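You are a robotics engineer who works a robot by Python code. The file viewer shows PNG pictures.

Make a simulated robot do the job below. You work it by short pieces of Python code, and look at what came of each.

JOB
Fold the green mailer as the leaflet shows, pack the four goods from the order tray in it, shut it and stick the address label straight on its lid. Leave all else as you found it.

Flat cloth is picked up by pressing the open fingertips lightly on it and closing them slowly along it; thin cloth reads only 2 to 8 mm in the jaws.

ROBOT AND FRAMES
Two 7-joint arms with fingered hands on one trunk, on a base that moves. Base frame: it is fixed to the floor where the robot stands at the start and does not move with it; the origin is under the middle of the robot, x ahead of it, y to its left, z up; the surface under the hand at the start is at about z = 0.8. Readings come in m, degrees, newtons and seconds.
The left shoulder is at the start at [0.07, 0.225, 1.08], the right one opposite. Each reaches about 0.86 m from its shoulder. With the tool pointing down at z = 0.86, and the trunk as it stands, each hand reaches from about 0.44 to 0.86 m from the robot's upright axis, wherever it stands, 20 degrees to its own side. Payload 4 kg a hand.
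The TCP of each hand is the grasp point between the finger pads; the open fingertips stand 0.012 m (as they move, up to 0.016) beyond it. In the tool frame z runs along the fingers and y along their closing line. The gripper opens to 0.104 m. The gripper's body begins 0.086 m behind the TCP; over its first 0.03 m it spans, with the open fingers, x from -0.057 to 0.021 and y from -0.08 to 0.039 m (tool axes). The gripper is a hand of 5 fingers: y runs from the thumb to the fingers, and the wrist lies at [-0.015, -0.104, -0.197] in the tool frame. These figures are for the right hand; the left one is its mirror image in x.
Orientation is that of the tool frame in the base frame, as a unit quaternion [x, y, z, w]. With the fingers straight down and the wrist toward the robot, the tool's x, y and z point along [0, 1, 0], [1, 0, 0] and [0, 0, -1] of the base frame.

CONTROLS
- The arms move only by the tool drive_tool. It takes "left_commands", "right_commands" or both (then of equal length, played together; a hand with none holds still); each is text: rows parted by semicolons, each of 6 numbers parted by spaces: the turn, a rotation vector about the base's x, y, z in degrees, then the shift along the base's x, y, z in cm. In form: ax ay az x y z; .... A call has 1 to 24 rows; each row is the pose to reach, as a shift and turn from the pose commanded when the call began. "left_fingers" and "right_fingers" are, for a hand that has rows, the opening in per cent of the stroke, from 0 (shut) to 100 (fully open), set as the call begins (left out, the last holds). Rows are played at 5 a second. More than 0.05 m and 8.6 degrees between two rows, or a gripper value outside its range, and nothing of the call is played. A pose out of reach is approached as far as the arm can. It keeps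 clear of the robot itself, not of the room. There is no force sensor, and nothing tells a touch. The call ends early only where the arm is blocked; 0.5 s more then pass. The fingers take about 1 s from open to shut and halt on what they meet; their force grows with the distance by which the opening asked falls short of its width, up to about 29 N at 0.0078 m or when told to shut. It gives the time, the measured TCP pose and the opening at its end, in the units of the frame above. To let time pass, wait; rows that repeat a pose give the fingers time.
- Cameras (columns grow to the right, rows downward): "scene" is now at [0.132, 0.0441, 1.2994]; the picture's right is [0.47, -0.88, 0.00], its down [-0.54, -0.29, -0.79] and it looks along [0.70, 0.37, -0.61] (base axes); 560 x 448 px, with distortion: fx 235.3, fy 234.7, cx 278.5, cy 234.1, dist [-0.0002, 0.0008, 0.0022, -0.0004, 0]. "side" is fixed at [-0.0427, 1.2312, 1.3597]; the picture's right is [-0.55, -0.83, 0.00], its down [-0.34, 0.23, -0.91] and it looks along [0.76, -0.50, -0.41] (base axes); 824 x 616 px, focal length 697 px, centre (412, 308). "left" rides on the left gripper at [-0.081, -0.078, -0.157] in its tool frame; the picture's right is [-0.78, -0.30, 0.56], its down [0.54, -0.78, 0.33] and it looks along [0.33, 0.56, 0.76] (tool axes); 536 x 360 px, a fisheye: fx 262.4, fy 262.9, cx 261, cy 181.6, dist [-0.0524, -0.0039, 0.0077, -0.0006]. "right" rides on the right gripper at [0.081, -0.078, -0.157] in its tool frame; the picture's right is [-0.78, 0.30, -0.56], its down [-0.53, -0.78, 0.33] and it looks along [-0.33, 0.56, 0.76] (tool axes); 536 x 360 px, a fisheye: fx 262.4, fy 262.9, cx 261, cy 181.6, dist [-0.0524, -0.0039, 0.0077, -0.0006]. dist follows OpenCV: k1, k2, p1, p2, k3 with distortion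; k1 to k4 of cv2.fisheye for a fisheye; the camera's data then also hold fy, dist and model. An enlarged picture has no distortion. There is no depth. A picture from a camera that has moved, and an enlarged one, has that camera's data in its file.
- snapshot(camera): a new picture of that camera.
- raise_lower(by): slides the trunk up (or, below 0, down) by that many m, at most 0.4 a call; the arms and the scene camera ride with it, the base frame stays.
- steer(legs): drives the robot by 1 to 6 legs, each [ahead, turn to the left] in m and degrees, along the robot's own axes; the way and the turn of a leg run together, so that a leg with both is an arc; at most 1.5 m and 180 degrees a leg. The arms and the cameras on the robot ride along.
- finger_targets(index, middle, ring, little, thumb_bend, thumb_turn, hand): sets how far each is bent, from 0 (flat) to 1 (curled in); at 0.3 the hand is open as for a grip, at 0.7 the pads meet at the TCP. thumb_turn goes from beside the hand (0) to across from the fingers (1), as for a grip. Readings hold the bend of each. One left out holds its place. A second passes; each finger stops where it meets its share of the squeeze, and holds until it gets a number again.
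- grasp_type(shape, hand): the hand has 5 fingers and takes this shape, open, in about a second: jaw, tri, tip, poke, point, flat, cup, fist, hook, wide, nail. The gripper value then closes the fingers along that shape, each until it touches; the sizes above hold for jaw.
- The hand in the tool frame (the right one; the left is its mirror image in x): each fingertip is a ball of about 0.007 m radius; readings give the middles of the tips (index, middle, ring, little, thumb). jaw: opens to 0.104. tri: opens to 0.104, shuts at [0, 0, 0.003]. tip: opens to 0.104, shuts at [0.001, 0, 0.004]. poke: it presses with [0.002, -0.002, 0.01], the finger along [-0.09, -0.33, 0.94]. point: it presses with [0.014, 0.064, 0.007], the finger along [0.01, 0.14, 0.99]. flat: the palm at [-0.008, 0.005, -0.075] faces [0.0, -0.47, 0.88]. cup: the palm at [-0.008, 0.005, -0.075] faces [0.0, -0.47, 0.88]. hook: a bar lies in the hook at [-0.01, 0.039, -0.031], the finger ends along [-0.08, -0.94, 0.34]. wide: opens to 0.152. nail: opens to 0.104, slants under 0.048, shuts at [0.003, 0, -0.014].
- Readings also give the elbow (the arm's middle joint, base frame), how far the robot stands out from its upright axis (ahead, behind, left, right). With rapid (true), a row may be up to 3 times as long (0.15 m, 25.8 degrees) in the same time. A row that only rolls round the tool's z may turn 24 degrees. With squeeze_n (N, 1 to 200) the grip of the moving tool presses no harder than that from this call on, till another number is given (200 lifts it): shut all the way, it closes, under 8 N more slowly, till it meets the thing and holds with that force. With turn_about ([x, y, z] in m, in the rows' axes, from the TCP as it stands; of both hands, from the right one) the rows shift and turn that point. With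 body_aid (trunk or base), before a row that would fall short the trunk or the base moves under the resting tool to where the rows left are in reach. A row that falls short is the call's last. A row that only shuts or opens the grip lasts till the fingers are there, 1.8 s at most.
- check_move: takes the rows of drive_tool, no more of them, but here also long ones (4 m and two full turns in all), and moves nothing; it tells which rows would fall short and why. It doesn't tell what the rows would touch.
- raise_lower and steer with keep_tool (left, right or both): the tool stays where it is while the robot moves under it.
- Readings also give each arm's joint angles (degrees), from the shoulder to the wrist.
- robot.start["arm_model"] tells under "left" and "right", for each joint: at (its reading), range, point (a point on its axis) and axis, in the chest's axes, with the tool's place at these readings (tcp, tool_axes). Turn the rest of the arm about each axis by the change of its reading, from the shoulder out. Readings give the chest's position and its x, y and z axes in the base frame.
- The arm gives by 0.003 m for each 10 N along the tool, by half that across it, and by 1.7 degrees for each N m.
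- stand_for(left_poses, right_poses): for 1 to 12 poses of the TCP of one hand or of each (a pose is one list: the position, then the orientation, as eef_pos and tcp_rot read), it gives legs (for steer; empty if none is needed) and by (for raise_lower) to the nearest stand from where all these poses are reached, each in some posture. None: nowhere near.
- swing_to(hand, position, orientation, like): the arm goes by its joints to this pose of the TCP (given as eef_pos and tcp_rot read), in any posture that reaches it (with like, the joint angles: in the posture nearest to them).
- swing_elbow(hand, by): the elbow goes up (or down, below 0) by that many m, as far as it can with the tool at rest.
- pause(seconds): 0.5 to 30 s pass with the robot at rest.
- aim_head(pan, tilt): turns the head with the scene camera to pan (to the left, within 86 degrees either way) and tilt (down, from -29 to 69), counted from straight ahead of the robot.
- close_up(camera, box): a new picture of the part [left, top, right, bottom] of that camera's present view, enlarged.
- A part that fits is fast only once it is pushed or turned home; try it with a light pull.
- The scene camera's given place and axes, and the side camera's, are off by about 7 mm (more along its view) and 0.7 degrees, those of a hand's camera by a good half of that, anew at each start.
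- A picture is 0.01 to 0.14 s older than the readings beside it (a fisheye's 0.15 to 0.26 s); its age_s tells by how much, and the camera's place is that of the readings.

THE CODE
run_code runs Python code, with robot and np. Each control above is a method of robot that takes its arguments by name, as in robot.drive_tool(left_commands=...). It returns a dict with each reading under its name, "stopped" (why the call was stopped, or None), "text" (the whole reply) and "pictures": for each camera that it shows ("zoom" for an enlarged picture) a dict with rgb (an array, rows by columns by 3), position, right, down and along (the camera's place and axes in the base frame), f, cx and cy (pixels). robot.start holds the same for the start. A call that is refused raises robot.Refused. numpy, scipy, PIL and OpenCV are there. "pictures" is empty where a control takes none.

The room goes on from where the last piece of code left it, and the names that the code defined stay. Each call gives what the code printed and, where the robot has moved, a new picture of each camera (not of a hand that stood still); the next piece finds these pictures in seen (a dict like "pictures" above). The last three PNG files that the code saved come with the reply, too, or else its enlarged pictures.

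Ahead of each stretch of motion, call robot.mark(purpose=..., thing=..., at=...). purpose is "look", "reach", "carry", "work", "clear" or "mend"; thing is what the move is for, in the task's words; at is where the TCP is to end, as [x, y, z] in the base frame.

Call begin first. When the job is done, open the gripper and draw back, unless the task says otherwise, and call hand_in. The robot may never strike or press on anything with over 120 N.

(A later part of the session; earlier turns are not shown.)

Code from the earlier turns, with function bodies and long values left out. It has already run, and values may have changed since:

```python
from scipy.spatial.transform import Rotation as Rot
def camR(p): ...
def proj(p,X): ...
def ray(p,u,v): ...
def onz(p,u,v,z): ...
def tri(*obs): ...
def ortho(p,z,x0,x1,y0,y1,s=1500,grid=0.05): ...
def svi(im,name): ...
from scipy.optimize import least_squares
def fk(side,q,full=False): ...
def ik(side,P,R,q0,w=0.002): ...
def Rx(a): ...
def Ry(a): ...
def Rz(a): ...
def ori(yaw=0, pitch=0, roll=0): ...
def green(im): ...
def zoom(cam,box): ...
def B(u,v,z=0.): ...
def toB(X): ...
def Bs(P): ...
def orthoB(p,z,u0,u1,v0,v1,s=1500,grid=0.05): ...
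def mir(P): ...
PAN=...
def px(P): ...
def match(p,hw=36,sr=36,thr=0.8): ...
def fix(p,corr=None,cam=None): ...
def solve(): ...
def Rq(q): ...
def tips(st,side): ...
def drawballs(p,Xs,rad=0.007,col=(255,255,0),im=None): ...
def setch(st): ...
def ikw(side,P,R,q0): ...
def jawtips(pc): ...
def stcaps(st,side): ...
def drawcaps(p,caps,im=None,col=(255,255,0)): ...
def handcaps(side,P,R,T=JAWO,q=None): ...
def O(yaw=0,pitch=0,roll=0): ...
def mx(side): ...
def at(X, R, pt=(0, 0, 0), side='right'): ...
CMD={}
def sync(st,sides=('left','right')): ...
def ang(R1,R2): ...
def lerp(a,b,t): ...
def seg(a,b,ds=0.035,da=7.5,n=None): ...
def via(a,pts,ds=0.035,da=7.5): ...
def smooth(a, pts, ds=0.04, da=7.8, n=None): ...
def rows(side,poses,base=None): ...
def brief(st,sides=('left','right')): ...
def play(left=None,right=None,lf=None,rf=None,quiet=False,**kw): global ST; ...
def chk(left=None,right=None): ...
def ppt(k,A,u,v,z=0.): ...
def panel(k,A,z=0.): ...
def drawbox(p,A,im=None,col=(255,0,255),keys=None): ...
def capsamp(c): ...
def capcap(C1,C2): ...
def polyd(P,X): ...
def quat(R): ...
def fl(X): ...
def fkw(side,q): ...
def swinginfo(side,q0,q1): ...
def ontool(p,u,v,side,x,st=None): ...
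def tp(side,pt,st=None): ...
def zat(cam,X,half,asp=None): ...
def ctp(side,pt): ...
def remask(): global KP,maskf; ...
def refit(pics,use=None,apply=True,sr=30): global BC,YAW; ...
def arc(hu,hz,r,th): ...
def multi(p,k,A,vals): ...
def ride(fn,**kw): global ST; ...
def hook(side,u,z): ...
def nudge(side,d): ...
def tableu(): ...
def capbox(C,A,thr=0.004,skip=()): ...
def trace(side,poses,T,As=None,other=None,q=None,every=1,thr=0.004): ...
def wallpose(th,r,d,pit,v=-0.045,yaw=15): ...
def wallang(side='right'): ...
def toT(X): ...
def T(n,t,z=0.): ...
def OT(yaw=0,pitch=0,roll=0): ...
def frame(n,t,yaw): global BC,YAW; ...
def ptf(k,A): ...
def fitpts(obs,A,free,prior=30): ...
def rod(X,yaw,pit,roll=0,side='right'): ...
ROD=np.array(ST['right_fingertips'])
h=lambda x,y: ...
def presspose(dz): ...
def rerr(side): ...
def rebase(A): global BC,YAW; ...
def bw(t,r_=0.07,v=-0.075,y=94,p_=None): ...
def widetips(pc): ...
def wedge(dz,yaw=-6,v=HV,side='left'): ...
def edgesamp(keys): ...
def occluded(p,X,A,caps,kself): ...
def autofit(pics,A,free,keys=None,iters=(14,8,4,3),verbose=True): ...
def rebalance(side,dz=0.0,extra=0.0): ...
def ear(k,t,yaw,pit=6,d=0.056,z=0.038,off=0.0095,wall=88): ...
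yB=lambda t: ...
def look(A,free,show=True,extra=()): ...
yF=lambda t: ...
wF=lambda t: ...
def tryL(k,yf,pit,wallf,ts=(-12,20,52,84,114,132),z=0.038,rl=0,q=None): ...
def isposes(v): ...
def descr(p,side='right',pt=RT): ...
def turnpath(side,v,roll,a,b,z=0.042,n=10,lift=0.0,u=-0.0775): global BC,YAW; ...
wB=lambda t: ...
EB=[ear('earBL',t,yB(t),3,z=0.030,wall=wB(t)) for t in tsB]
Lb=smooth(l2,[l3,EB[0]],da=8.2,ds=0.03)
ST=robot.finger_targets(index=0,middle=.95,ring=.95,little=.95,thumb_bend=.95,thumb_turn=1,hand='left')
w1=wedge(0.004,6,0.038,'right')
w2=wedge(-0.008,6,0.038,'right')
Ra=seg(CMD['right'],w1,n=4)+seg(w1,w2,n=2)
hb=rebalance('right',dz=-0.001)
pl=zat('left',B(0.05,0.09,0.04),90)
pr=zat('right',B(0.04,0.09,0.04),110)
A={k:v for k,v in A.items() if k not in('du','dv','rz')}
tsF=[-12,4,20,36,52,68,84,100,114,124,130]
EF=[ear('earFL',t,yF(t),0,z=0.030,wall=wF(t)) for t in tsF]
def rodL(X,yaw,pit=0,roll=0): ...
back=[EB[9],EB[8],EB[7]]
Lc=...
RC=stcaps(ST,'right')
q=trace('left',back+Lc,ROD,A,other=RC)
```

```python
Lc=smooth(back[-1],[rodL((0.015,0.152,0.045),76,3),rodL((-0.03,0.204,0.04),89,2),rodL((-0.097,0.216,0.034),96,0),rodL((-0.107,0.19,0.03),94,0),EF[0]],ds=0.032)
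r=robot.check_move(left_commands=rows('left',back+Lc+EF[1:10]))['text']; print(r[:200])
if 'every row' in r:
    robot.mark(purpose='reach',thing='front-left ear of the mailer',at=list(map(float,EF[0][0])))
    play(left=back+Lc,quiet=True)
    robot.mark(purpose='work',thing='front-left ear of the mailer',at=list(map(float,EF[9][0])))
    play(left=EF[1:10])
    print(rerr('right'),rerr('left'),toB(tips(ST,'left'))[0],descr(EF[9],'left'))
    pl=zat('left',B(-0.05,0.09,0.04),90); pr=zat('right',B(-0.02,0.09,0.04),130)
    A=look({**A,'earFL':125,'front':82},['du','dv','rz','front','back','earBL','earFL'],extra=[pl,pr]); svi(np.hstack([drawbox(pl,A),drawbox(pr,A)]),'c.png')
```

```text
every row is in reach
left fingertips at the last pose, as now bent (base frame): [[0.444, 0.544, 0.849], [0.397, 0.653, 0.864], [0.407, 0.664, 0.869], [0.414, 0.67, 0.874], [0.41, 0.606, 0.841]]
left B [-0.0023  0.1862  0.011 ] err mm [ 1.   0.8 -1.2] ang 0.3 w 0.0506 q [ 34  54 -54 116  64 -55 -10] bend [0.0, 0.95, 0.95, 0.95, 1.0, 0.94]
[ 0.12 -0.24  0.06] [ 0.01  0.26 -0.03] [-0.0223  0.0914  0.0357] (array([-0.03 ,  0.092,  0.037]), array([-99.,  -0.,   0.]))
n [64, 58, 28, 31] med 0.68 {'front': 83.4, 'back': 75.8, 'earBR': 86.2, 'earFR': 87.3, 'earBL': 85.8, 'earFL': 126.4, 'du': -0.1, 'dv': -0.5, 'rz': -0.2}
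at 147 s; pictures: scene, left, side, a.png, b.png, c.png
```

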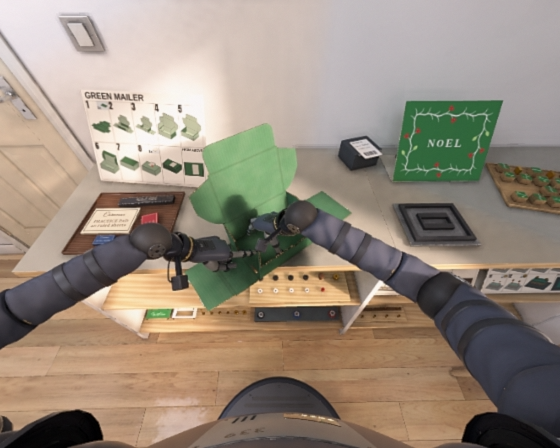

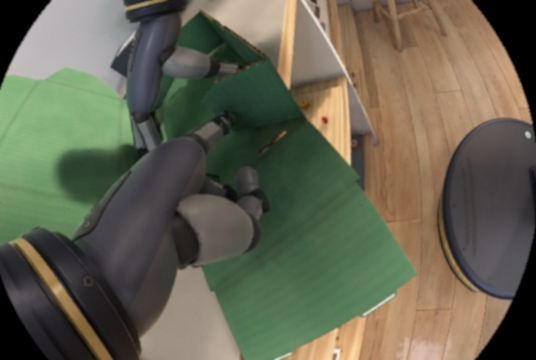

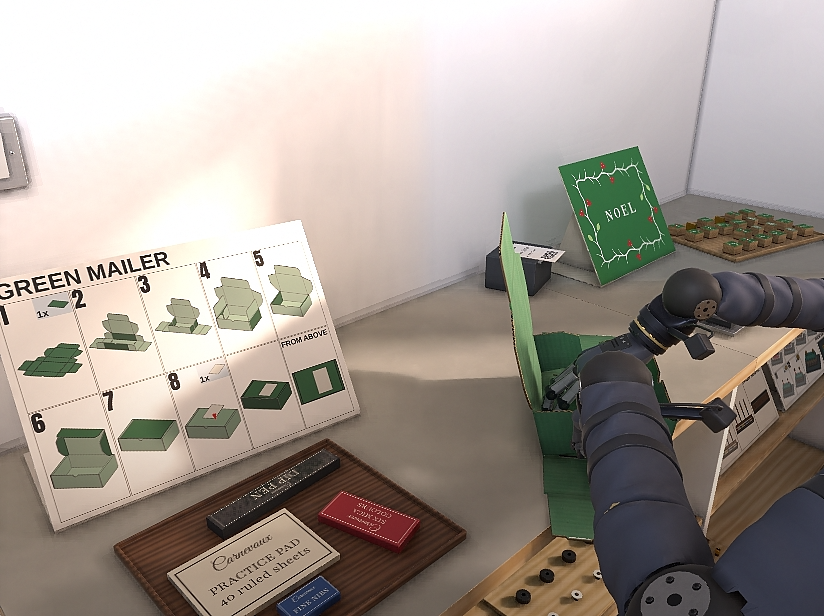

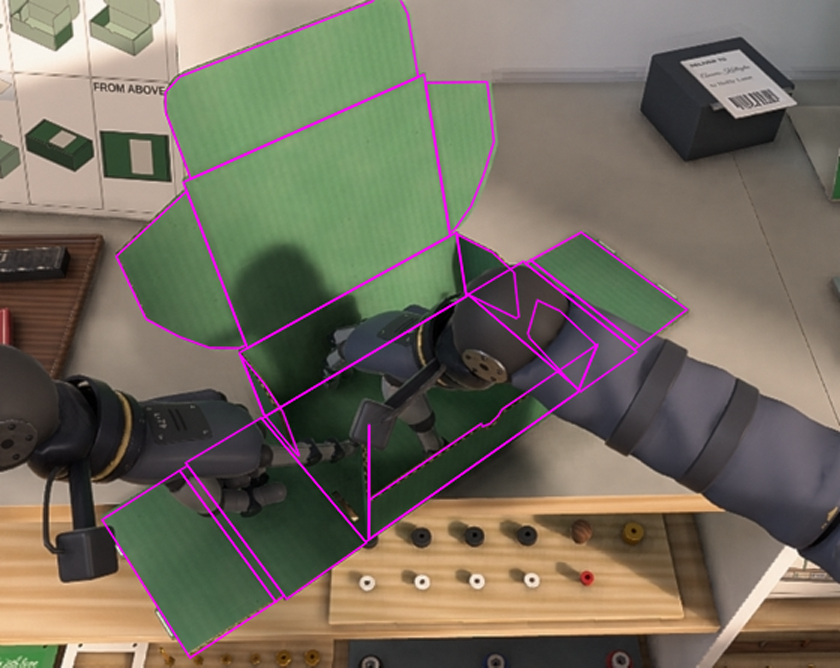

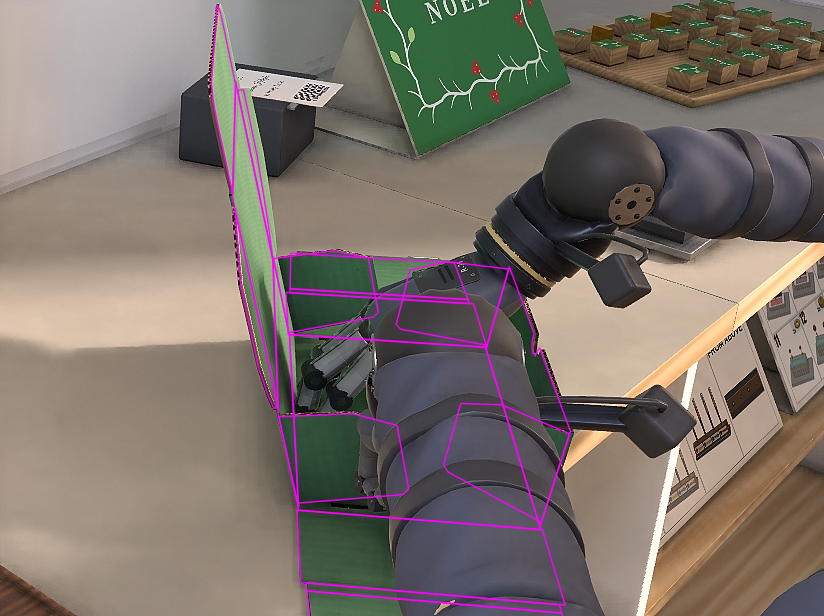

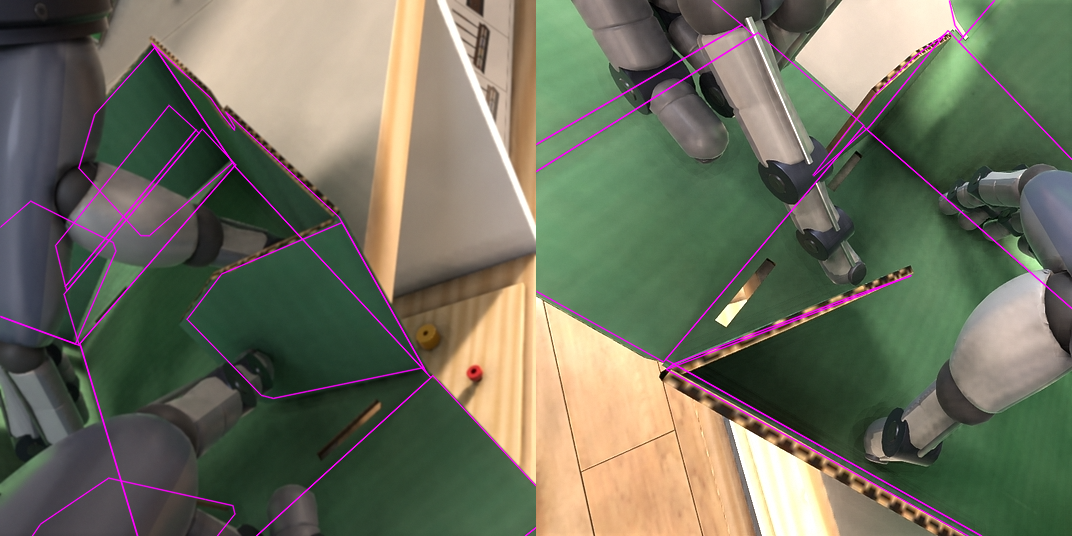

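```python
A={k:v for k,v in A.items() if k not in('du','dv','rz')}; A.update(earFL=87,front=81)
e11=ear('earFL',132,yF(132),0,z=0.030,wall=wF(132))
back=[e11,e11,EF[9],EF[8],EF[7]]
fw=rodL((-0.0845,0.098,0.058),82,3)
Lc=smooth(back[-1],[rodL((-0.03,0.142,0.04),92,0),rodL((-0.108,0.142,0.055),86,2),rodL((-0.108,0.10,0.058),82,3)],ds=0.03)
Ld=seg(Lc[-1],fw,n=2)
q=trace('left',back+Lc+Ld,ROD,A,other=RC); print(robot.check_move(left_commands=rows('left',back+Lc+Ld))['text'][:300])
```

```text
0 [ 35  53 -54 116  64 -56 -10]  (0.04, 'f0b', 'tha') {'earFL': ('f0a', -6.3)}
1 [ 35  53 -54 116  64 -56 -10]  (0.04, 'f0b', 'tha') {'earFL': ('f0a', -6.3)}
2 [ 34  54 -54 116  64 -55 -10]  (0.047, 'f0b', 'tha') {'earFL': ('f0a', -7.7)}
3 [ 33  56 -53 117  64 -54  -9]  (0.057, 'f0b', 'tha') {'earFL': ('f0b', -7.7)}
4 [ 31  59 -53 119  62 -52  -7]  (0.071, 'f0b', 'tha') {'earFL': ('f0b', -8.0)}
5 [ 26  63 -51 126  57 -50   1]  (0.084, 'f0b', 'tha') {}
6 [ 23  64 -51 132  49 -51  10]  (0.085, 'f0b', 'tha') {}
7 [ 19  62 -50 137  41 -55  18]  (0.075, 'f0a', 'cam') {}
8 [ 17  57 -51 140  32 -61  25]  (0.064, 'f0a', 'cam') {}
9 [ 19  49 -52 138  28 -67  28]  (0.052, 'palm', 'cam') {}
10 [ 20  50 -51 137  30 -65  27]  (0.05, 'palm', 'cam') {'front': ('f0b', 0.3), 'earFL': ('f0b', 2.9)}
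11 [ 21  51 -51 136  32 -64  26]  (0.045, 'f0b', 'tha') {'front': ('f0b', -8.0), 'earFL': ('f0b', -3.5)}
every row is in reach
left fingertips at the last pose, as now bent (base frame): [[0.415, 0.526, 0.863], [0.33, 0.598, 0.879], [0.336, 0.611, 0.884], [0.341, 0.619, 0.889], [0.356, 0.556, 0.859]]
at 147 s; pictures: scene, side
```

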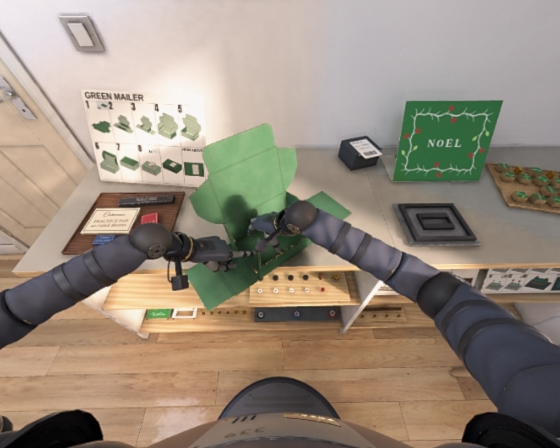

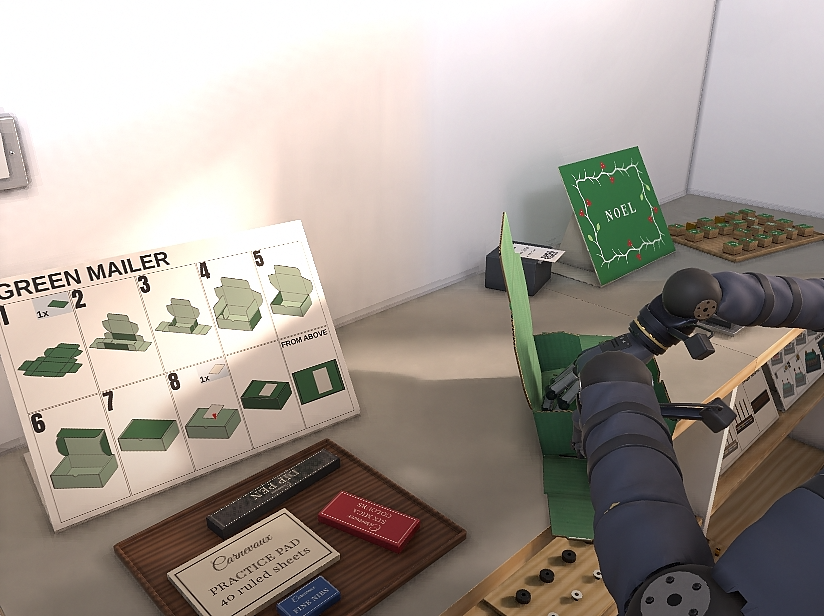

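```python
robot.mark(purpose='work',thing='front-left ear and front wall of the mailer',at=list(map(float,fw[0])))
play(left=back+Lc+Ld)
print(rerr('right'),rerr('left'),toB(tips(ST,'left'))[0])
pl=zat('left',B(-0.03,0.09,0.04),110); pr=zat('right',B(-0.02,0.09,0.04),130)
A=look({**A,'earFL':87,'front':88},['du','dv','rz','front','back','earBL','earFL'],extra=[pl,pr]); svi(np.hstack([drawbox(pl,A),drawbox(pr,A)]),'c.png')
```

```text
left B [-0.0861  0.1936  0.029 ] err mm [-0.7  0.1  0.8] ang 0.5 w 0.0503 q [ 21  51 -51 136  32 -63  26] bend [0.0, 0.95, 0.95, 0.95, 1.0, 0.94]
[ 0.06 -0.39  0.06] [-0.41  0.19 -0.2 ] [-0.0844  0.0977  0.0605]
n [60, 69, 34, 30] med 0.46 {'front': 87.4, 'back': 76.1, 'earBR': 86.2, 'earFR': 87.3, 'earBL': 84.2, 'earFL': 87.7, 'du': 1.2, 'dv': -0.3, 'rz': -0.2}
at 150 s; pictures: scene, left, side, a.png, b.png, c.png
```

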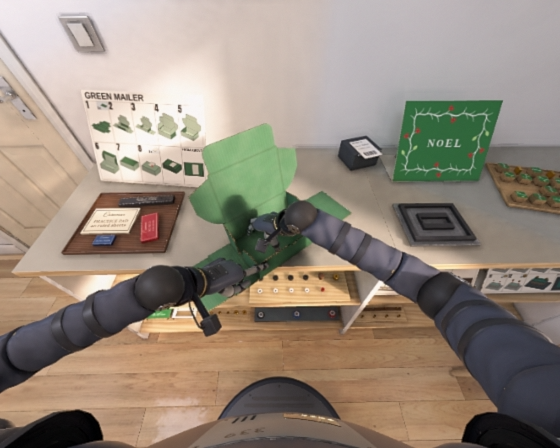

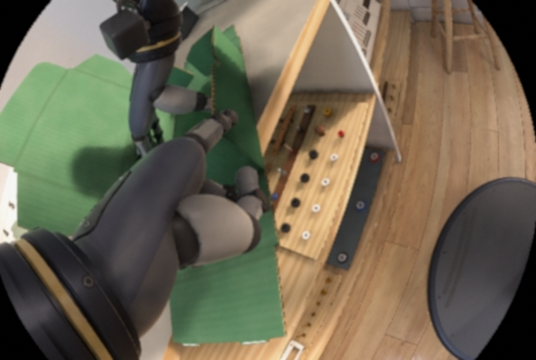

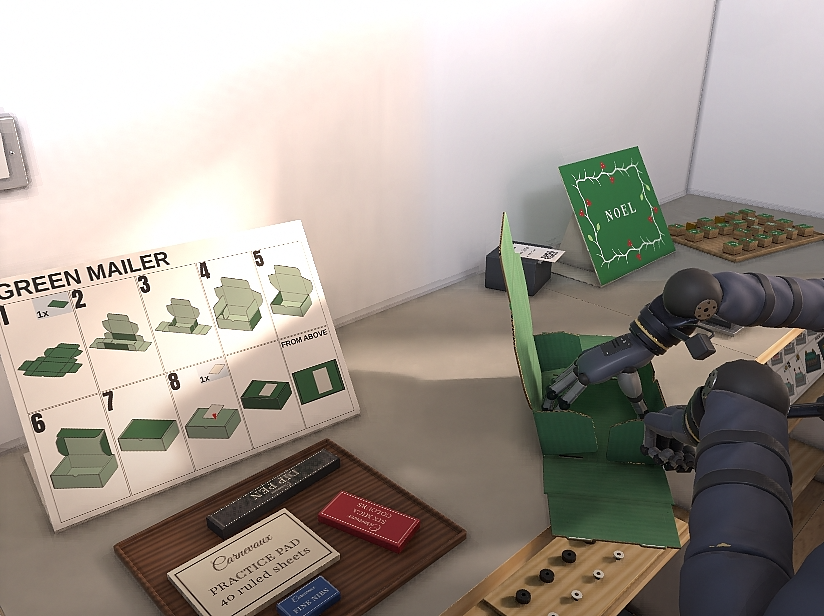

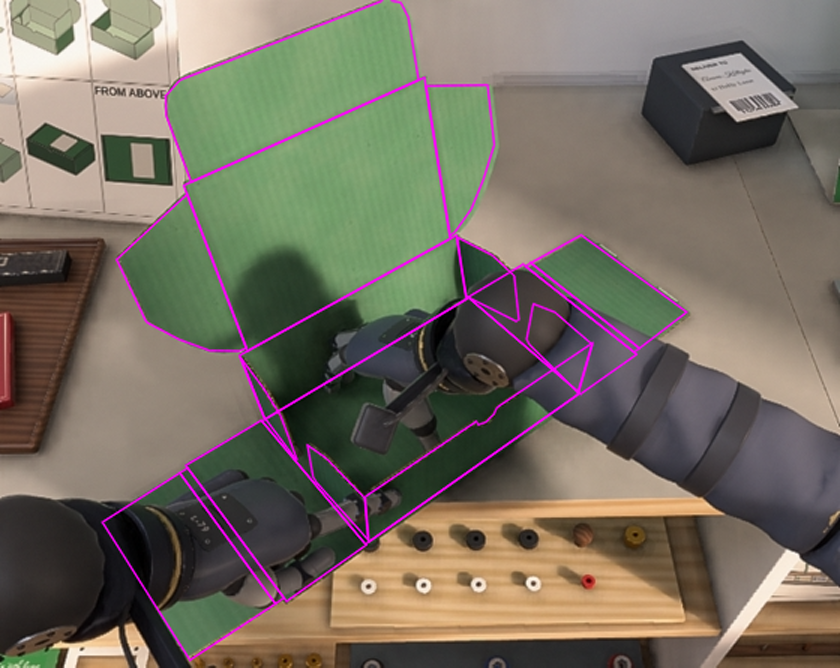

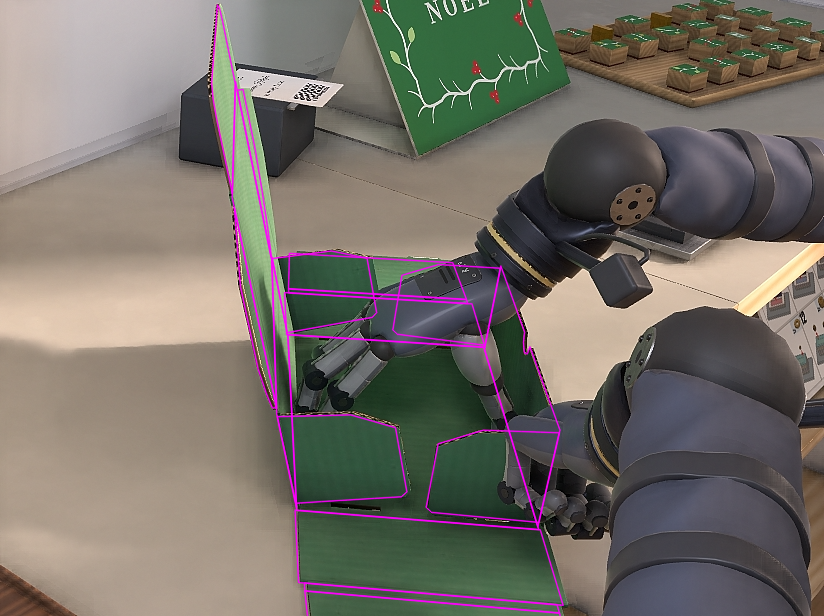

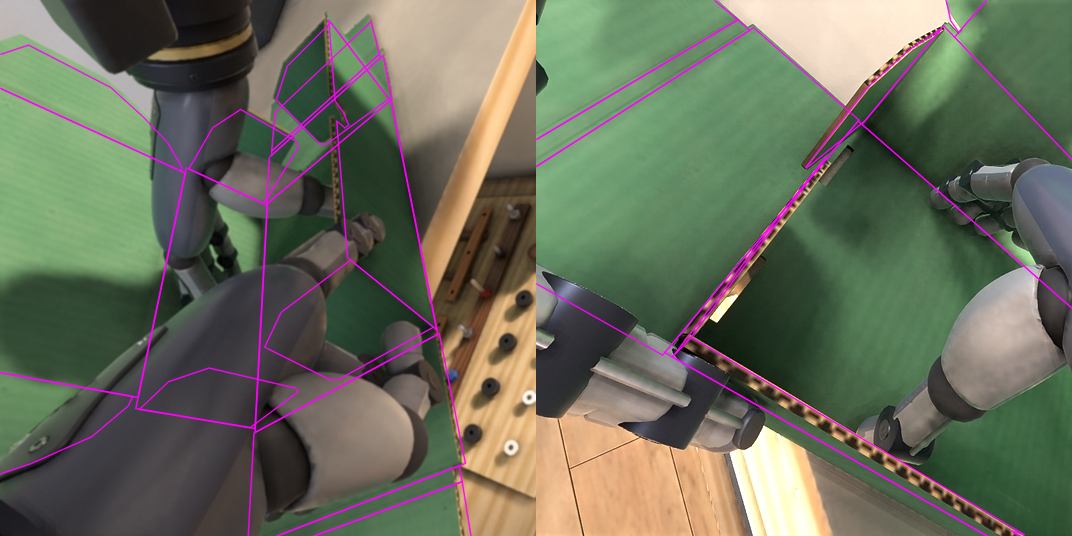

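```python
A={k:v for k,v in A.items() if k not in('du','dv','rz')}
W58=widetips(58)
def hold(dz,v=-0.04,yaw=70,side='right',u=-0.005,pit=0):
    sg=1 if side=='right' else -1
    R=O(sg*yaw,pit); zmin=(W58*mx(side)@R.T)[[0,1,4],2].min(); return (B(u,sg*v,0.007-zmin+dz),R)
h0=hold(0.02); h1=hold(0.003); h2=hold(-0.009)
up=(CMD['right'][0]+[0,0,0.028],CMD['right'][1])
Ra=[lerp(CMD['right'],up,0.6)]; Rb=smooth(Ra[-1],[lerp(up,h0,0.15),h0,h1],da=8.4)+seg(h1,h2,n=2)
bw0=rodL((0.118,0.10,0.055),100,3); bw1=rodL((0.0845,0.099,0.057),99,3)
La=[rodL((-0.099,0.108,0.057),83,3)]
Lb=smooth(La[-1],[rodL((-0.09,0.15,0.05),88,3),rodL((0.0,0.155,0.045),92,3),rodL((0.125,0.15,0.045),100,3),bw0],ds=0.036)
print(len(Rb),len(Lb))
qq=np.array(ST['right_joint angles']); RCs=[]
for p in Ra+Rb: qq,_,_=ikw('right',*p,qq); RCs.append(handcaps('right',*p,W58,qq))
trace('right',Ra+Rb,W58,A); trace('left',La+Lb+[bw1],ROD,A,other=RCs)
print(robot.check_move(left_commands=rows('left',La+Lb+[bw1]))['text'][:100]); print(robot.check_move(right_commands=rows('right',Ra+Rb))['text'][:100])
print(toB(h2[0]+(W58@h2[1].T)))
```

```text
10 9
0 [ 47  17 -63  92  39 -64  17]   {'floor': ('thb', 1.9)}
1 [ 50  19 -62  90  48 -62   5]   {}
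2 [ 51  19 -61  87  57 -62  -8]   {}
3 [ 53  19 -61  83  66 -63 -21]   {}
4 [ 54  18 -59  78  73 -65 -34]   {}
5 [ 56  17 -58  72  79 -69 -46]   {}
6 [ 58  15 -58  66  83 -74 -58]   {}
7 [ 60  13 -58  58  87 -79 -69]   {}
8 [ 61  10 -58  50  88 -82 -80]   {'floor': ('f1b', 2.0)}
9 [ 61   9 -58  49  88 -82 -81]   {'floor': ('f1b', -4.0), 'table': ('f1b', -1.0)}
10 [ 60   9 -58  48  88 -81 -82]   {'floor': ('thb', -9.0), 'table': ('f1b', -7.0)}
0 [ 19  52 -51 138  31 -63  26]  (0.066, 'palm', 'cam') {}
1 [ 18  61 -50 137  37 -54  21]  (0.103, 'f0a', 'cam') {}
2 [ 19  67 -50 133  47 -46  12]  (0.129, 'f0b', 'f0a') {}
3 [ 22  69 -50 128  57 -43   2]  (0.115, 'f0b', 'f0a') {}
4 [ 25  69 -50 121  68 -42  -9]  (0.104, 'f0b', 'f0a') {}
5 [ 28  67 -49 114  77 -44 -21]  (0.105, 'f0b', 'f0a') {}
6 [ 30  65 -47 107  85 -47 -31]  (0.117, 'f0b', 'f0a') {}
7 [ 33  62 -46  98  90 -52 -40]  (0.134, 'f0b', 'f1a') {}
8 [ 38  57 -46  90  92 -57 -46]  (0.136, 'f0b', 'f2a') {}
9 [ 42  52 -48  88  89 -58 -43]  (0.109, 'f0b', 'f2a') {}
10 [ 39  55 -49  96  85 -55 -35]  (0.091, 'f0b', 'f2a') {'back': ('f0b', -3.3), 'lid': ('f0b', -1.4), 'earBL': ('f0b', -3.6), 'dustL': ('f0a', -3.9)}
every row is in reach
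left fingertips at the last pose, as now bent (base frame): [[0.521, 0.645, 0.
every row is in reach
right fingertips at the last pose, as now bent (base frame): [[0.528, 0.54, 0.
[[ 0.0068  0.0101 -0.0012]
 [ 0.0228  0.0042 -0.002 ]
 [ 0.039  -0.0006  0.002 ]
 [ 0.0523 -0.0078  0.0199]
 [-0.0228 -0.0889 -0.0002]]
at 150 s; pictures: scene, side
```

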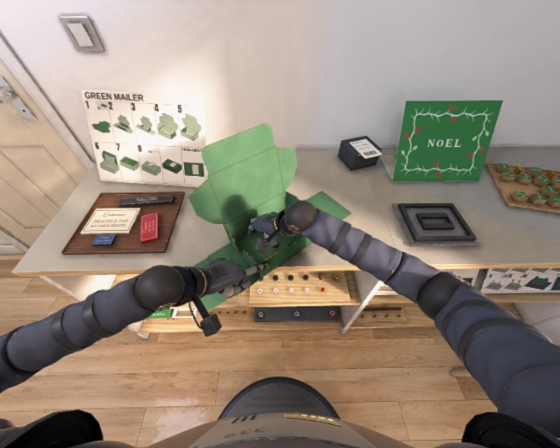

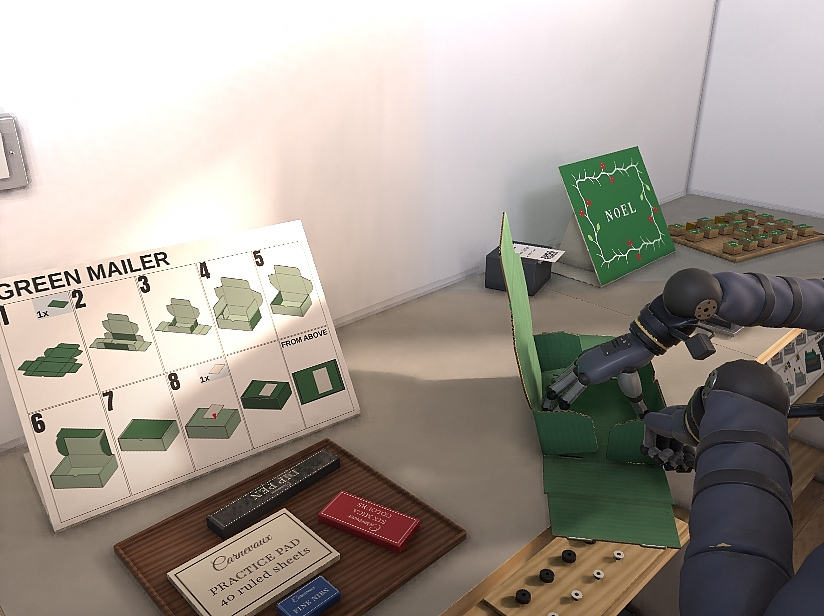

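```python
bw0=rodL((0.116,0.10,0.048),102,10); bw1=rodL((0.0855,0.099,0.049),101,10)
Lb=smooth(La[-1],[rodL((-0.09,0.15,0.05),88,4),rodL((0.0,0.155,0.045),92,6),rodL((0.122,0.15,0.042),101,9),bw0],ds=0.033)
trace('left',Lb[-3:]+seg(bw0,bw1,n=3),ROD,[A]*3+[{**A,'back':b} for b in(76,78,89)])
robot.mark(purpose='reach',thing='back wall of the mailer',at=list(map(float,bw0[0])))
ok=play(left=La,right=Ra,quiet=True)
ok=ok and play(left=Lb,right=Rb,rf=58)
print(rerr('right'),toB(tips(ST,'right')))
if ok:
    robot.mark(purpose='work',thing='back wall of the mailer',at=list(map(float,bw1[0])))
    play(left=seg(bw0,bw1,n=4),right=[rebalance('right')])
    print(rerr('right'),toB(tips(ST,'left'))[0])
    pl=zat('left',B(0.05,0.09,0.04),130); pr=zat('right',B(0.0,0.09,0.04),150)
    A=look({**A,'back':88},['du','dv','rz','front','back','lid','earBL','earFL'],extra=[pl,pr]); svi(np.hstack([drawbox(pl,A),drawbox(pr,A)]),'c.png')
```

```text
0 [ 18  50 -22  94  86 -61 -50]   {}
1 [ 25  46 -24  86  87 -65 -56]   {}
2 [ 28  43 -26  84  85 -65 -55]   {}
3 [ 27  43 -26  87  85 -64 -53]   {}
4 [ 25  44 -26  89  84 -63 -51]   {'back': ('f0b', -1.1), 'lid': ('f0b', 3.3), 'earBL': ('f0b', 0.9), 'dustL': ('f0a', -1.0)}
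5 [ 24  44 -26  92  83 -62 -48]   {'back': ('f0b', -1.3), 'earBL': ('f0b', 3.2)}
left B [0.1448 0.1856 0.006 ] err mm [-2.1 -0.1 -0.9] ang 0.3 w 0.0494 q [ 39  53 -49  84 100 -52 -55] bend [0.0, 0.95, 0.95, 0.95, 1.0, 0.94]
right B [-0.0039 -0.0404  0.0098] err mm [ 1.1 -0.4  5.2] ang 0.8 w 0.0875 q [ 61  10 -60  49  90 -81 -82] bend [0.35, 0.37, 0.36, 0.37, 0.37, 0.98]
[ 0.6  -0.55  0.19] [[ 0.0083  0.0119  0.0057]
 [ 0.0234  0.0043  0.0075]
 [ 0.0395 -0.0011  0.0108]
 [ 0.0544 -0.0066  0.0268]
 [-0.0214 -0.0894  0.0058]]
left B [0.1149 0.1854 0.0061] err mm [-0.   0.1 -1.8] ang 0.5 w 0.0501 q [ 38  55 -51  92  97 -47 -49] bend [0.0, 0.95, 0.95, 0.95, 1.0, 0.94]
right B [-0.004  -0.0402  0.01  ] err mm [ 1.  -0.2  5.4] ang 0.4 w 0.0876 q [ 61  10 -60  49  91 -81 -82] bend [0.36, 0.36, 0.36, 0.37, 0.36, 0.98]
[ 0.15 -0.32  0.19] [0.0844 0.0989 0.0484]
n [103, 89, 45, 51] med 0.77 {'front': 90.4, 'back': 91.1, 'earBR': 86.2, 'earFR': 87.3, 'earBL': 86.7, 'earFL': 91.7, 'du': -0.3, 'dv': 0.3, 'rz': -0.8, 'lid': -1.4}
at 156 s; pictures: scene, right, left, side, a.png, b.png, c.png
```

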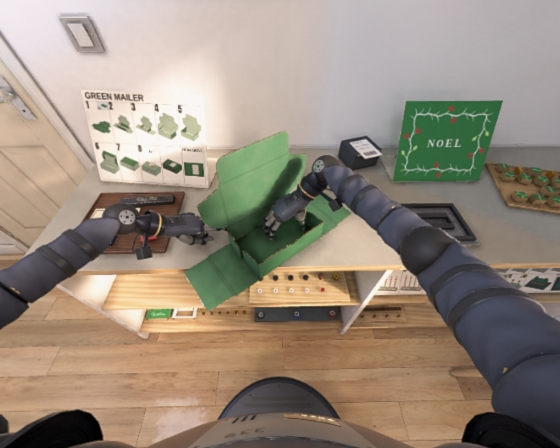

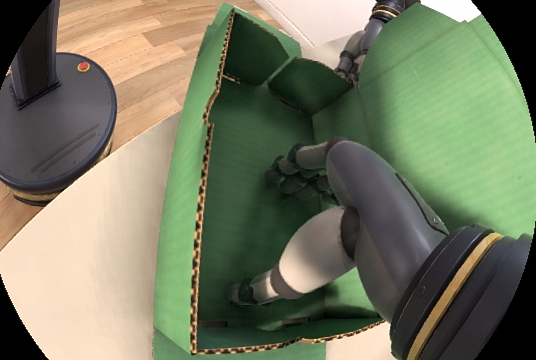

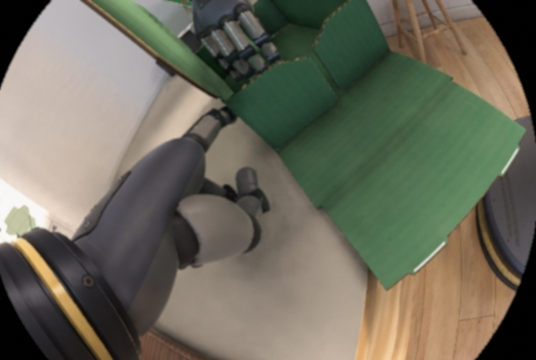

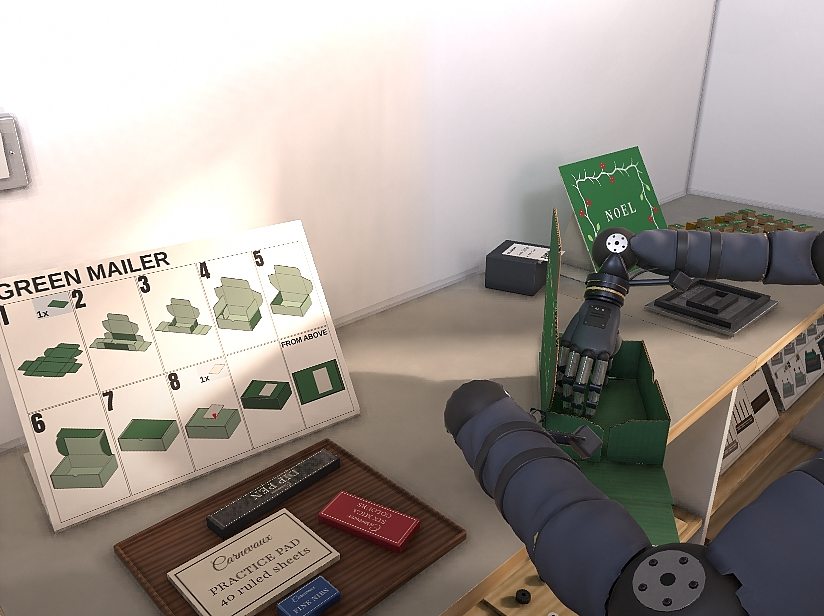

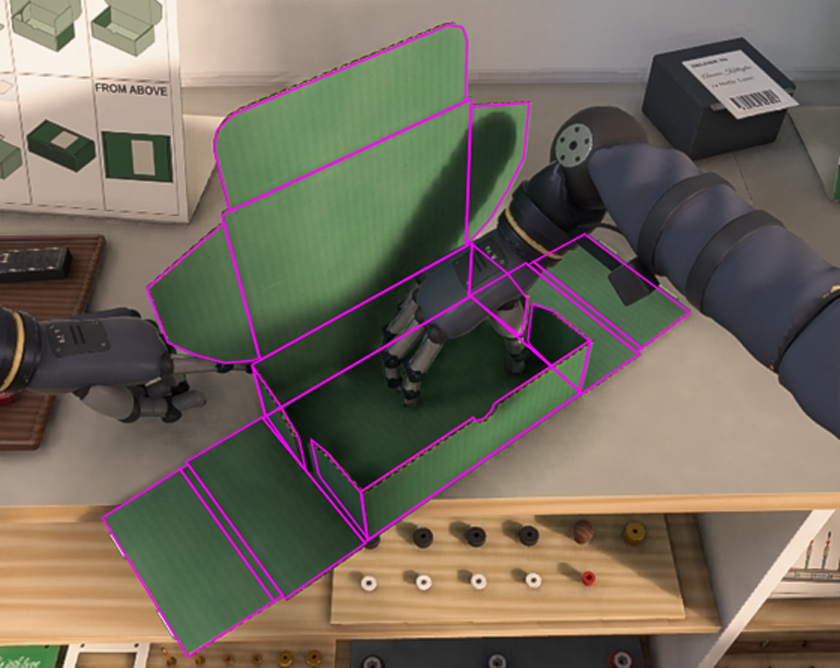

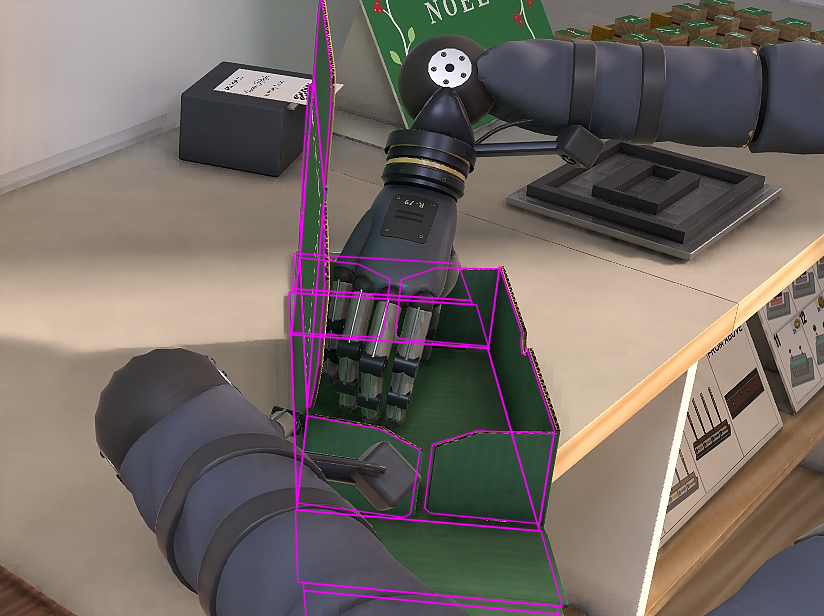

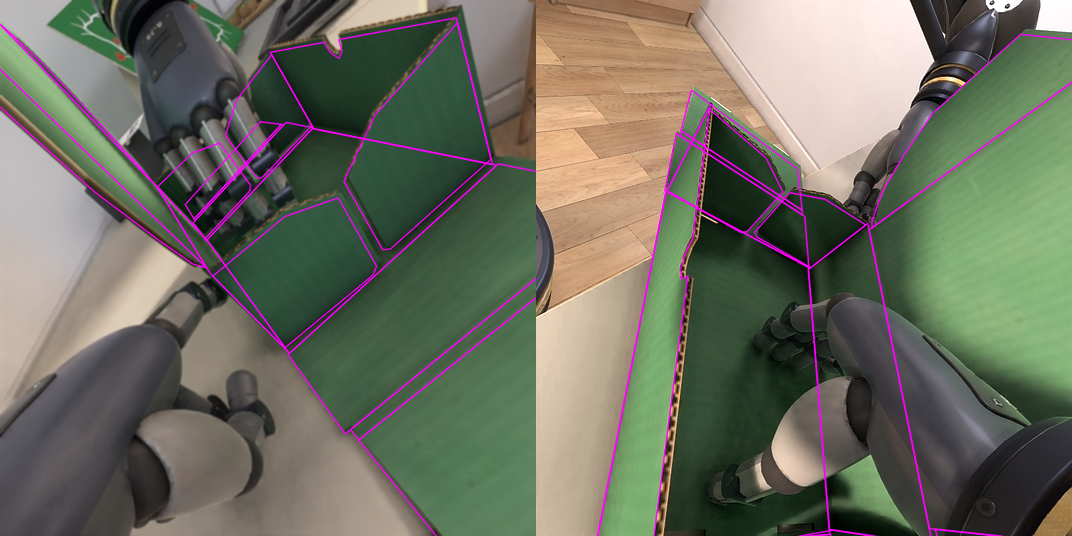

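```python
A={k:v for k,v in A.items() if k not in('du','dv','rz')}; A.update(front=89,back=89.5,lid=-1,earBL=86,earFL=89)
print(PAN['inL'],PAN['stripL'],PAN['outL'],PAN['earBL'],PAN['dustL'])
def SA(S,th,ph): return {'out'+S:th,'strip'+S:ph/2,'in'+S:ph/2}
def sidept(S,th,ph,d,u=-0.009,off=0.007):
    s=1 if S=='L' else -1
    return ppt('in'+S,SA(S,th,ph),u,s*(0.2005+d),-0.003-off)
def shand(S,X,pit,pc,k=1):
    side='left' if S=='L' else 'right'; s=1 if S=='L' else -1
    return at(B(*X),O(-90*s,pit),widetips(pc)[k],side)
phi=lambda th: np.interp(th,[0,18,45,70,90],[0,15,21,27,33])
PC=59
ph1=[(0,0,56),(7,6,56),(18,15,54),(30,18,52),(42,20,49),(54,23,46),(66,26,43),(78,29,40),(88,33,38),(90,48,36),(90,62,35)]
S1=[shand('L',sidept('L',t,p,0.051),pt,PC) for t,p,pt in ph1]
for (t,p,pt),P_ in zip(ph1,S1): X=toB(P_[0]+(widetips(PC)*mx('left'))@P_[1].T); print(t,p,pt,X[1].round(3),X[4].round(3))
und=shand('L',(-0.009,0.252,-0.03),56,PC); out=shand('L',(-0.005,0.305,-0.032),54,PC); out0=shand('L',(0.03,0.305,0.035),32,PC)
La=smooth(CMD['left'],[rodL((0.102,0.125,0.05),100,10),rodL((0.092,0.205,0.085),97,14)],ds=0.035)
Lb=smooth(La[-1],[out0,out,und],ds=0.035)
RC=stcaps(ST,'right')
q=trace('left',La,ROD,A,other=RC); q=trace('left',Lb,widetips(PC),A,q=q,other=RC)
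q=trace('left',S1,widetips(PC),[{**A,**SA('L',t,p)} for t,p,_ in ph1],q=q,other=RC)
print(robot.check_move(left_commands=rows('left',La+Lb+S1))['text'][:300], len(La+Lb+S1))
```

```text
[(-0.0745, 0.2005), (-0.072, 0.271), (0.072, 0.271), (0.0745, 0.2005)] [(-0.0745, 0.193), (-0.0745, 0.2005), (0.0745, 0.2005), (0.0745, 0.193)] [(-0.078, 0.119), (-0.078, 0.193), (0.078, 0.193), (0.078, 0.119)] [(0.0805, 0.116), (0.0805, 0.184), (0.084, 0.188), (0.133, 0.188), (0.145, 0.162), (0.148, 0.116)] [(0.153, 0.1085), (0.154, 0.115), (0.168, 0.137), (0.19, 0.155), (0.217, 0.172), (0.272, 0.172), (0.294, 0.1085)]
0 0 56 [-0.009  0.25  -0.01 ] [-0.02   0.311 -0.096]
7 6 56 [-0.009  0.25   0.012] [-0.02   0.311 -0.074]
18 15 54 [-0.009  0.243  0.045] [-0.02   0.306 -0.039]
30 18 52 [-0.009  0.228  0.072] [-0.02   0.294 -0.009]
42 20 49 [-0.009  0.209  0.095] [-0.02   0.279  0.017]
54 23 46 [-0.009  0.185  0.113] [-0.02   0.259  0.038]
66 26 43 [-0.009  0.157  0.124] [-0.02   0.234  0.054]
78 29 40 [-0.009  0.127  0.129] [-0.02   0.208  0.063]
88 33 38 [-0.009  0.1    0.127] [-0.02   0.184  0.064]
90 48 36 [-0.009  0.083  0.119] [-0.02   0.169  0.059]
90 62 35 [-0.009  0.074  0.11 ] [-0.02   0.161  0.051]
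0 [ 35  59 -49  93 100 -46 -51]  (0.116, 'f0b', 'f2a') {}
1 [ 31  64 -47  96 104 -44 -54]  (0.142, 'f0b', 'f1a') {}
2 [ 27  70 -45  99 110 -41 -57]  (0.166, 'f0b', 'f1a') {}
3 [ 22  76 -42 102 118 -38 -63]  (0.191, 'f0b', 'f1a') {}
0 [  9  81 -38 107 134 -28 -78]  (0.234, 'f0b', 'f1a') {}
1 [ -13   85  -25  111  161  -23 -106]  (0.246, 'f0b', 'f0a') {}
2 [ -41   76    2  112  161  -26 -113]  (0.259, 'f0b', 'f0a') {}
3 [ -43   65    3  109  161  -32 -120]  (0.27, 'f0b', 'f0a') {}
4 [ -39   55    0  103  160  -41 -127]  (0.276, 'f1b', 'f0a') {}
5 [ -34   47   -4   95  160  -50 -132]  (0.276, 'f1b', 'f0b') {}
6 [ -28   41   -8   88  159  -55 -135]  (0.259, 'f1b', 'f0b') {}
7 [ -24   39  -11   88  158  -53 -135]  (0.229, 'f1b', 'f0b') {'inL': ('f1b', 1.7)}
0 [ -26   40  -10   93  159  -50 -133]  (0.226, 'f1b', 'f0b') {'inL': ('f0b', -8.0)}
1 [ -28   42   -8   98  159  -48 -132]  (0.222, 'f1b', 'f0a') {'inL': ('f0b', -8.0)}
2 [ -31   47   -6  106  160  -41 -128]  (0.211, 'f1b', 'f0a') {'inL': ('f1b', -3.7)}
3 [ -31   51   -5  113  160  -33 -125]  (0.198, 'f1b', 'f0a') {'inL': ('f2b', -1.3)}
4 [ -29   57   -7  119  160  -24 -120]  (0.183, 'f1b', 'f0a') {'inL': ('f1b', -1.0)}
5 [ -22   62  -14  123  160  -15 -115]  (0.164, 'f1b', 'f0a') {'inL': ('f1b', -1.0)}
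6 [  -6   68  -28  126  160   -6 -110]  (0.144, 'f1b', 'f0a') {'inL': ('f1b', -1.0)}
7 [  19   70  -53  127  161    2 -105]  (0.121, 'f1b', 'f0a') {'inL': ('f1b', -1.0)}
8 [  40   68  -72  125  161    8 -101]  (0.098, 'f1b', 'f0a') {'inL': ('f1b', -1.0)}
9 [ 51  65 -84 124 161  11 -98]  (0.08, 'f1b', 'f0a') {'inL': ('f1b', -1.0)}
10 [ 55  63 -88 122 161  12 -97]  (0.067, 'f1b', 'f0a') {'inL': ('f1b', -1.0)}
every row is in reach
left fingertips at the last pose, as now bent (base frame): [[0.473, 0.529, 0.965], [0.413, 0.614, 0.921], [0.419, 0.628, 0.924], [0.424, 0.637, 0.928], [0.436, 0.567, 0.928]] 23
at 156 s; pictures: scene, side
```

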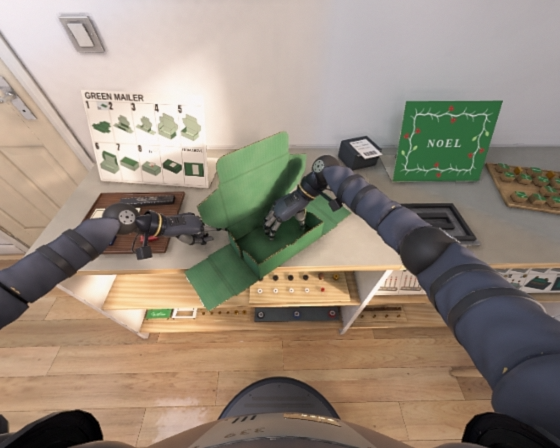

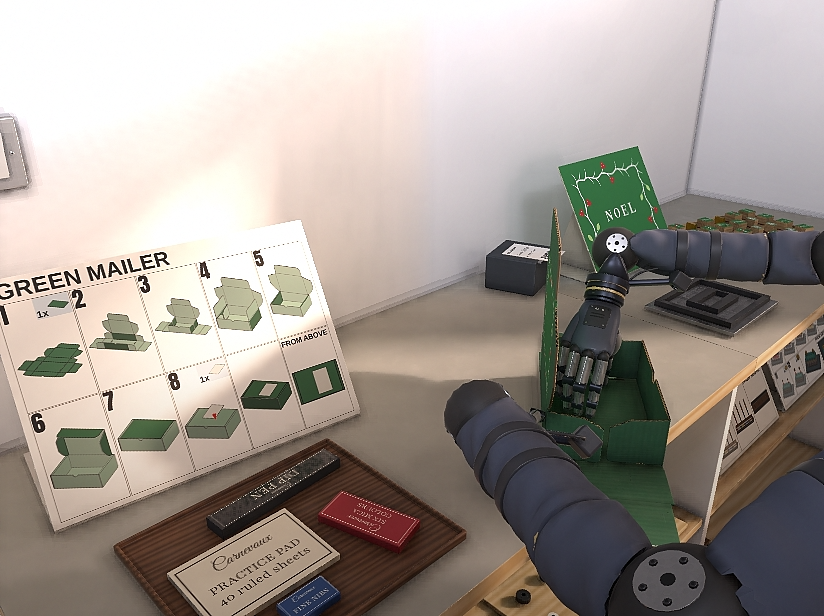

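```python
def ikfix(side,P,R,q0,q3):
    def f(x):
        q=np.r_[x[:2],q3,x[2:]]; o=fkw(side,q); return np.r_[(o[0]-P)*100,Rot.from_matrix(o[1]@R.T).as_rotvec()*10]
    s=least_squares(f,np.r_[q0[:2],q0[3:]]); return np.r_[s.x[:2],q3,s.x[2:]],np.abs(s.fun).max()
def shand(S,X,pit,pc,k=1,yaw=90,roll=0):
    side='left' if S=='L' else 'right'; s=1 if S=='L' else -1
    return at(B(*X),O(-yaw*s,pit,-roll*s),widetips(pc)[k],side)
ph2=[(90,90,29,36,0.046),(90,120,2,36,0.055),(90,150,-8,24,0.047),(90,180,-10,7,0.042)]
for yaw in (90,105):
  for q3 in (-50,-25):
    q=np.array(ST['left_joint angles']); print('yaw',yaw,'q3',q3)
    Ps=La+[shand('L',(0.03,0.305,0.035),32,PC,yaw=yaw),shand('L',(-0.005,0.305,-0.032),54,PC,yaw=yaw)]+[shand('L',sidept('L',t,p,0.051),pt,PC,yaw=yaw) for t,p,pt in ph1]+[shand('L',sidept('L',t,p,d),pt,pc,yaw=yaw) for t,p,pt,pc,d in ph2]
    for i,p in enumerate(Ps):
        q,e=ikfix('left',*p,q,q3)
        if i>3 and i%2==0: print('  ',i,q.round().astype(int),round(e,2))
```

```text
yaw 90 q3 -50
   4 [  -7   92  -50  114  217  -32 -164] 0.0
   6 [  -7   62  -50   93  204  -51 -167] 0.0
   8 [  -6   71  -50  106  213  -44 -171] 0.0
   10 [   0   78  -50  119  223  -30 -175] 0.0
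   12 [  11   75  -50  126  234   -9 -181] 0.0
   14 [  21   64  -50  125  220   10 -165] 0.0
   16 [  23   57  -50  122  225   17 -171] 0.0
   18 [  39   37  -50  114  231   69 -173] 0.0
   20 [  40   33  -50  110  230   81 -175] 0.0
yaw 90 q3 -25
   4 [ -33   93  -25  114  220  -33 -167] 0.0
   6 [ -21   52  -25   93  180  -48 -149] 0.0
   8 [ -24   62  -25  106  193  -39 -155] 0.0
   10 [ -20   71  -25  119  202  -25 -158] 0.0
   12 [ -8  66 -25 126 142  -7 -93] 0.0
   14 [  3  51 -25 125  67 -24 -21] 0.0
   16 [  6  42 -25 122  61 -33 -20] 0.0
   18 [ 23  18 -25 114  40 -87 -11] 0.0
   20 [ 24  13 -25 110  34 -98 -13] 0.0
yaw 105 q3 -50
   4 [   3   86  -50  103  180  -42 -133] 0.0
   6 [   2   60  -50   83  183  -61 -146] 0.0
   8 [   3   69  -50   96  188  -53 -145] 0.0
   10 [   9   75  -50  108  186  -39 -137] 0.0
   12 [  19   72  -50  115  166  -26 -111] 0.0
   14 [ 27  63 -50 114 127 -23 -71] 0.0
   16 [ 29  56 -50 111 111 -26 -57] 0.0
   18 [ 42  38 -50 108  66 -67 -14] 0.0
   20 [ 42  33 -50 106  59 -80 -12] 0.0
yaw 105 q3 -25
   4 [ -19   84  -25  103  174  -43 -128] 0.0
   6 [ -11   50  -25   83  162  -63 -131] 0.0
   8 [ -13   60  -25   96  169  -53 -130] 0.0
   10 [ -10   67  -25  108  167  -40 -121] 0.0
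   12 [  1  63 -25 115 139 -32 -89] 0.0
   14 [ 11  50 -25 114 105 -38 -57] 0.0
   16 [ 13  43 -25 111  94 -43 -50] 0.0
   18 [ 27  21 -25 108  53 -87 -26] 0.0
   20 [ 26  15 -25 106  42 -99 -27] 0.0
at 156 s; pictures: none, as the robot has not moved
```

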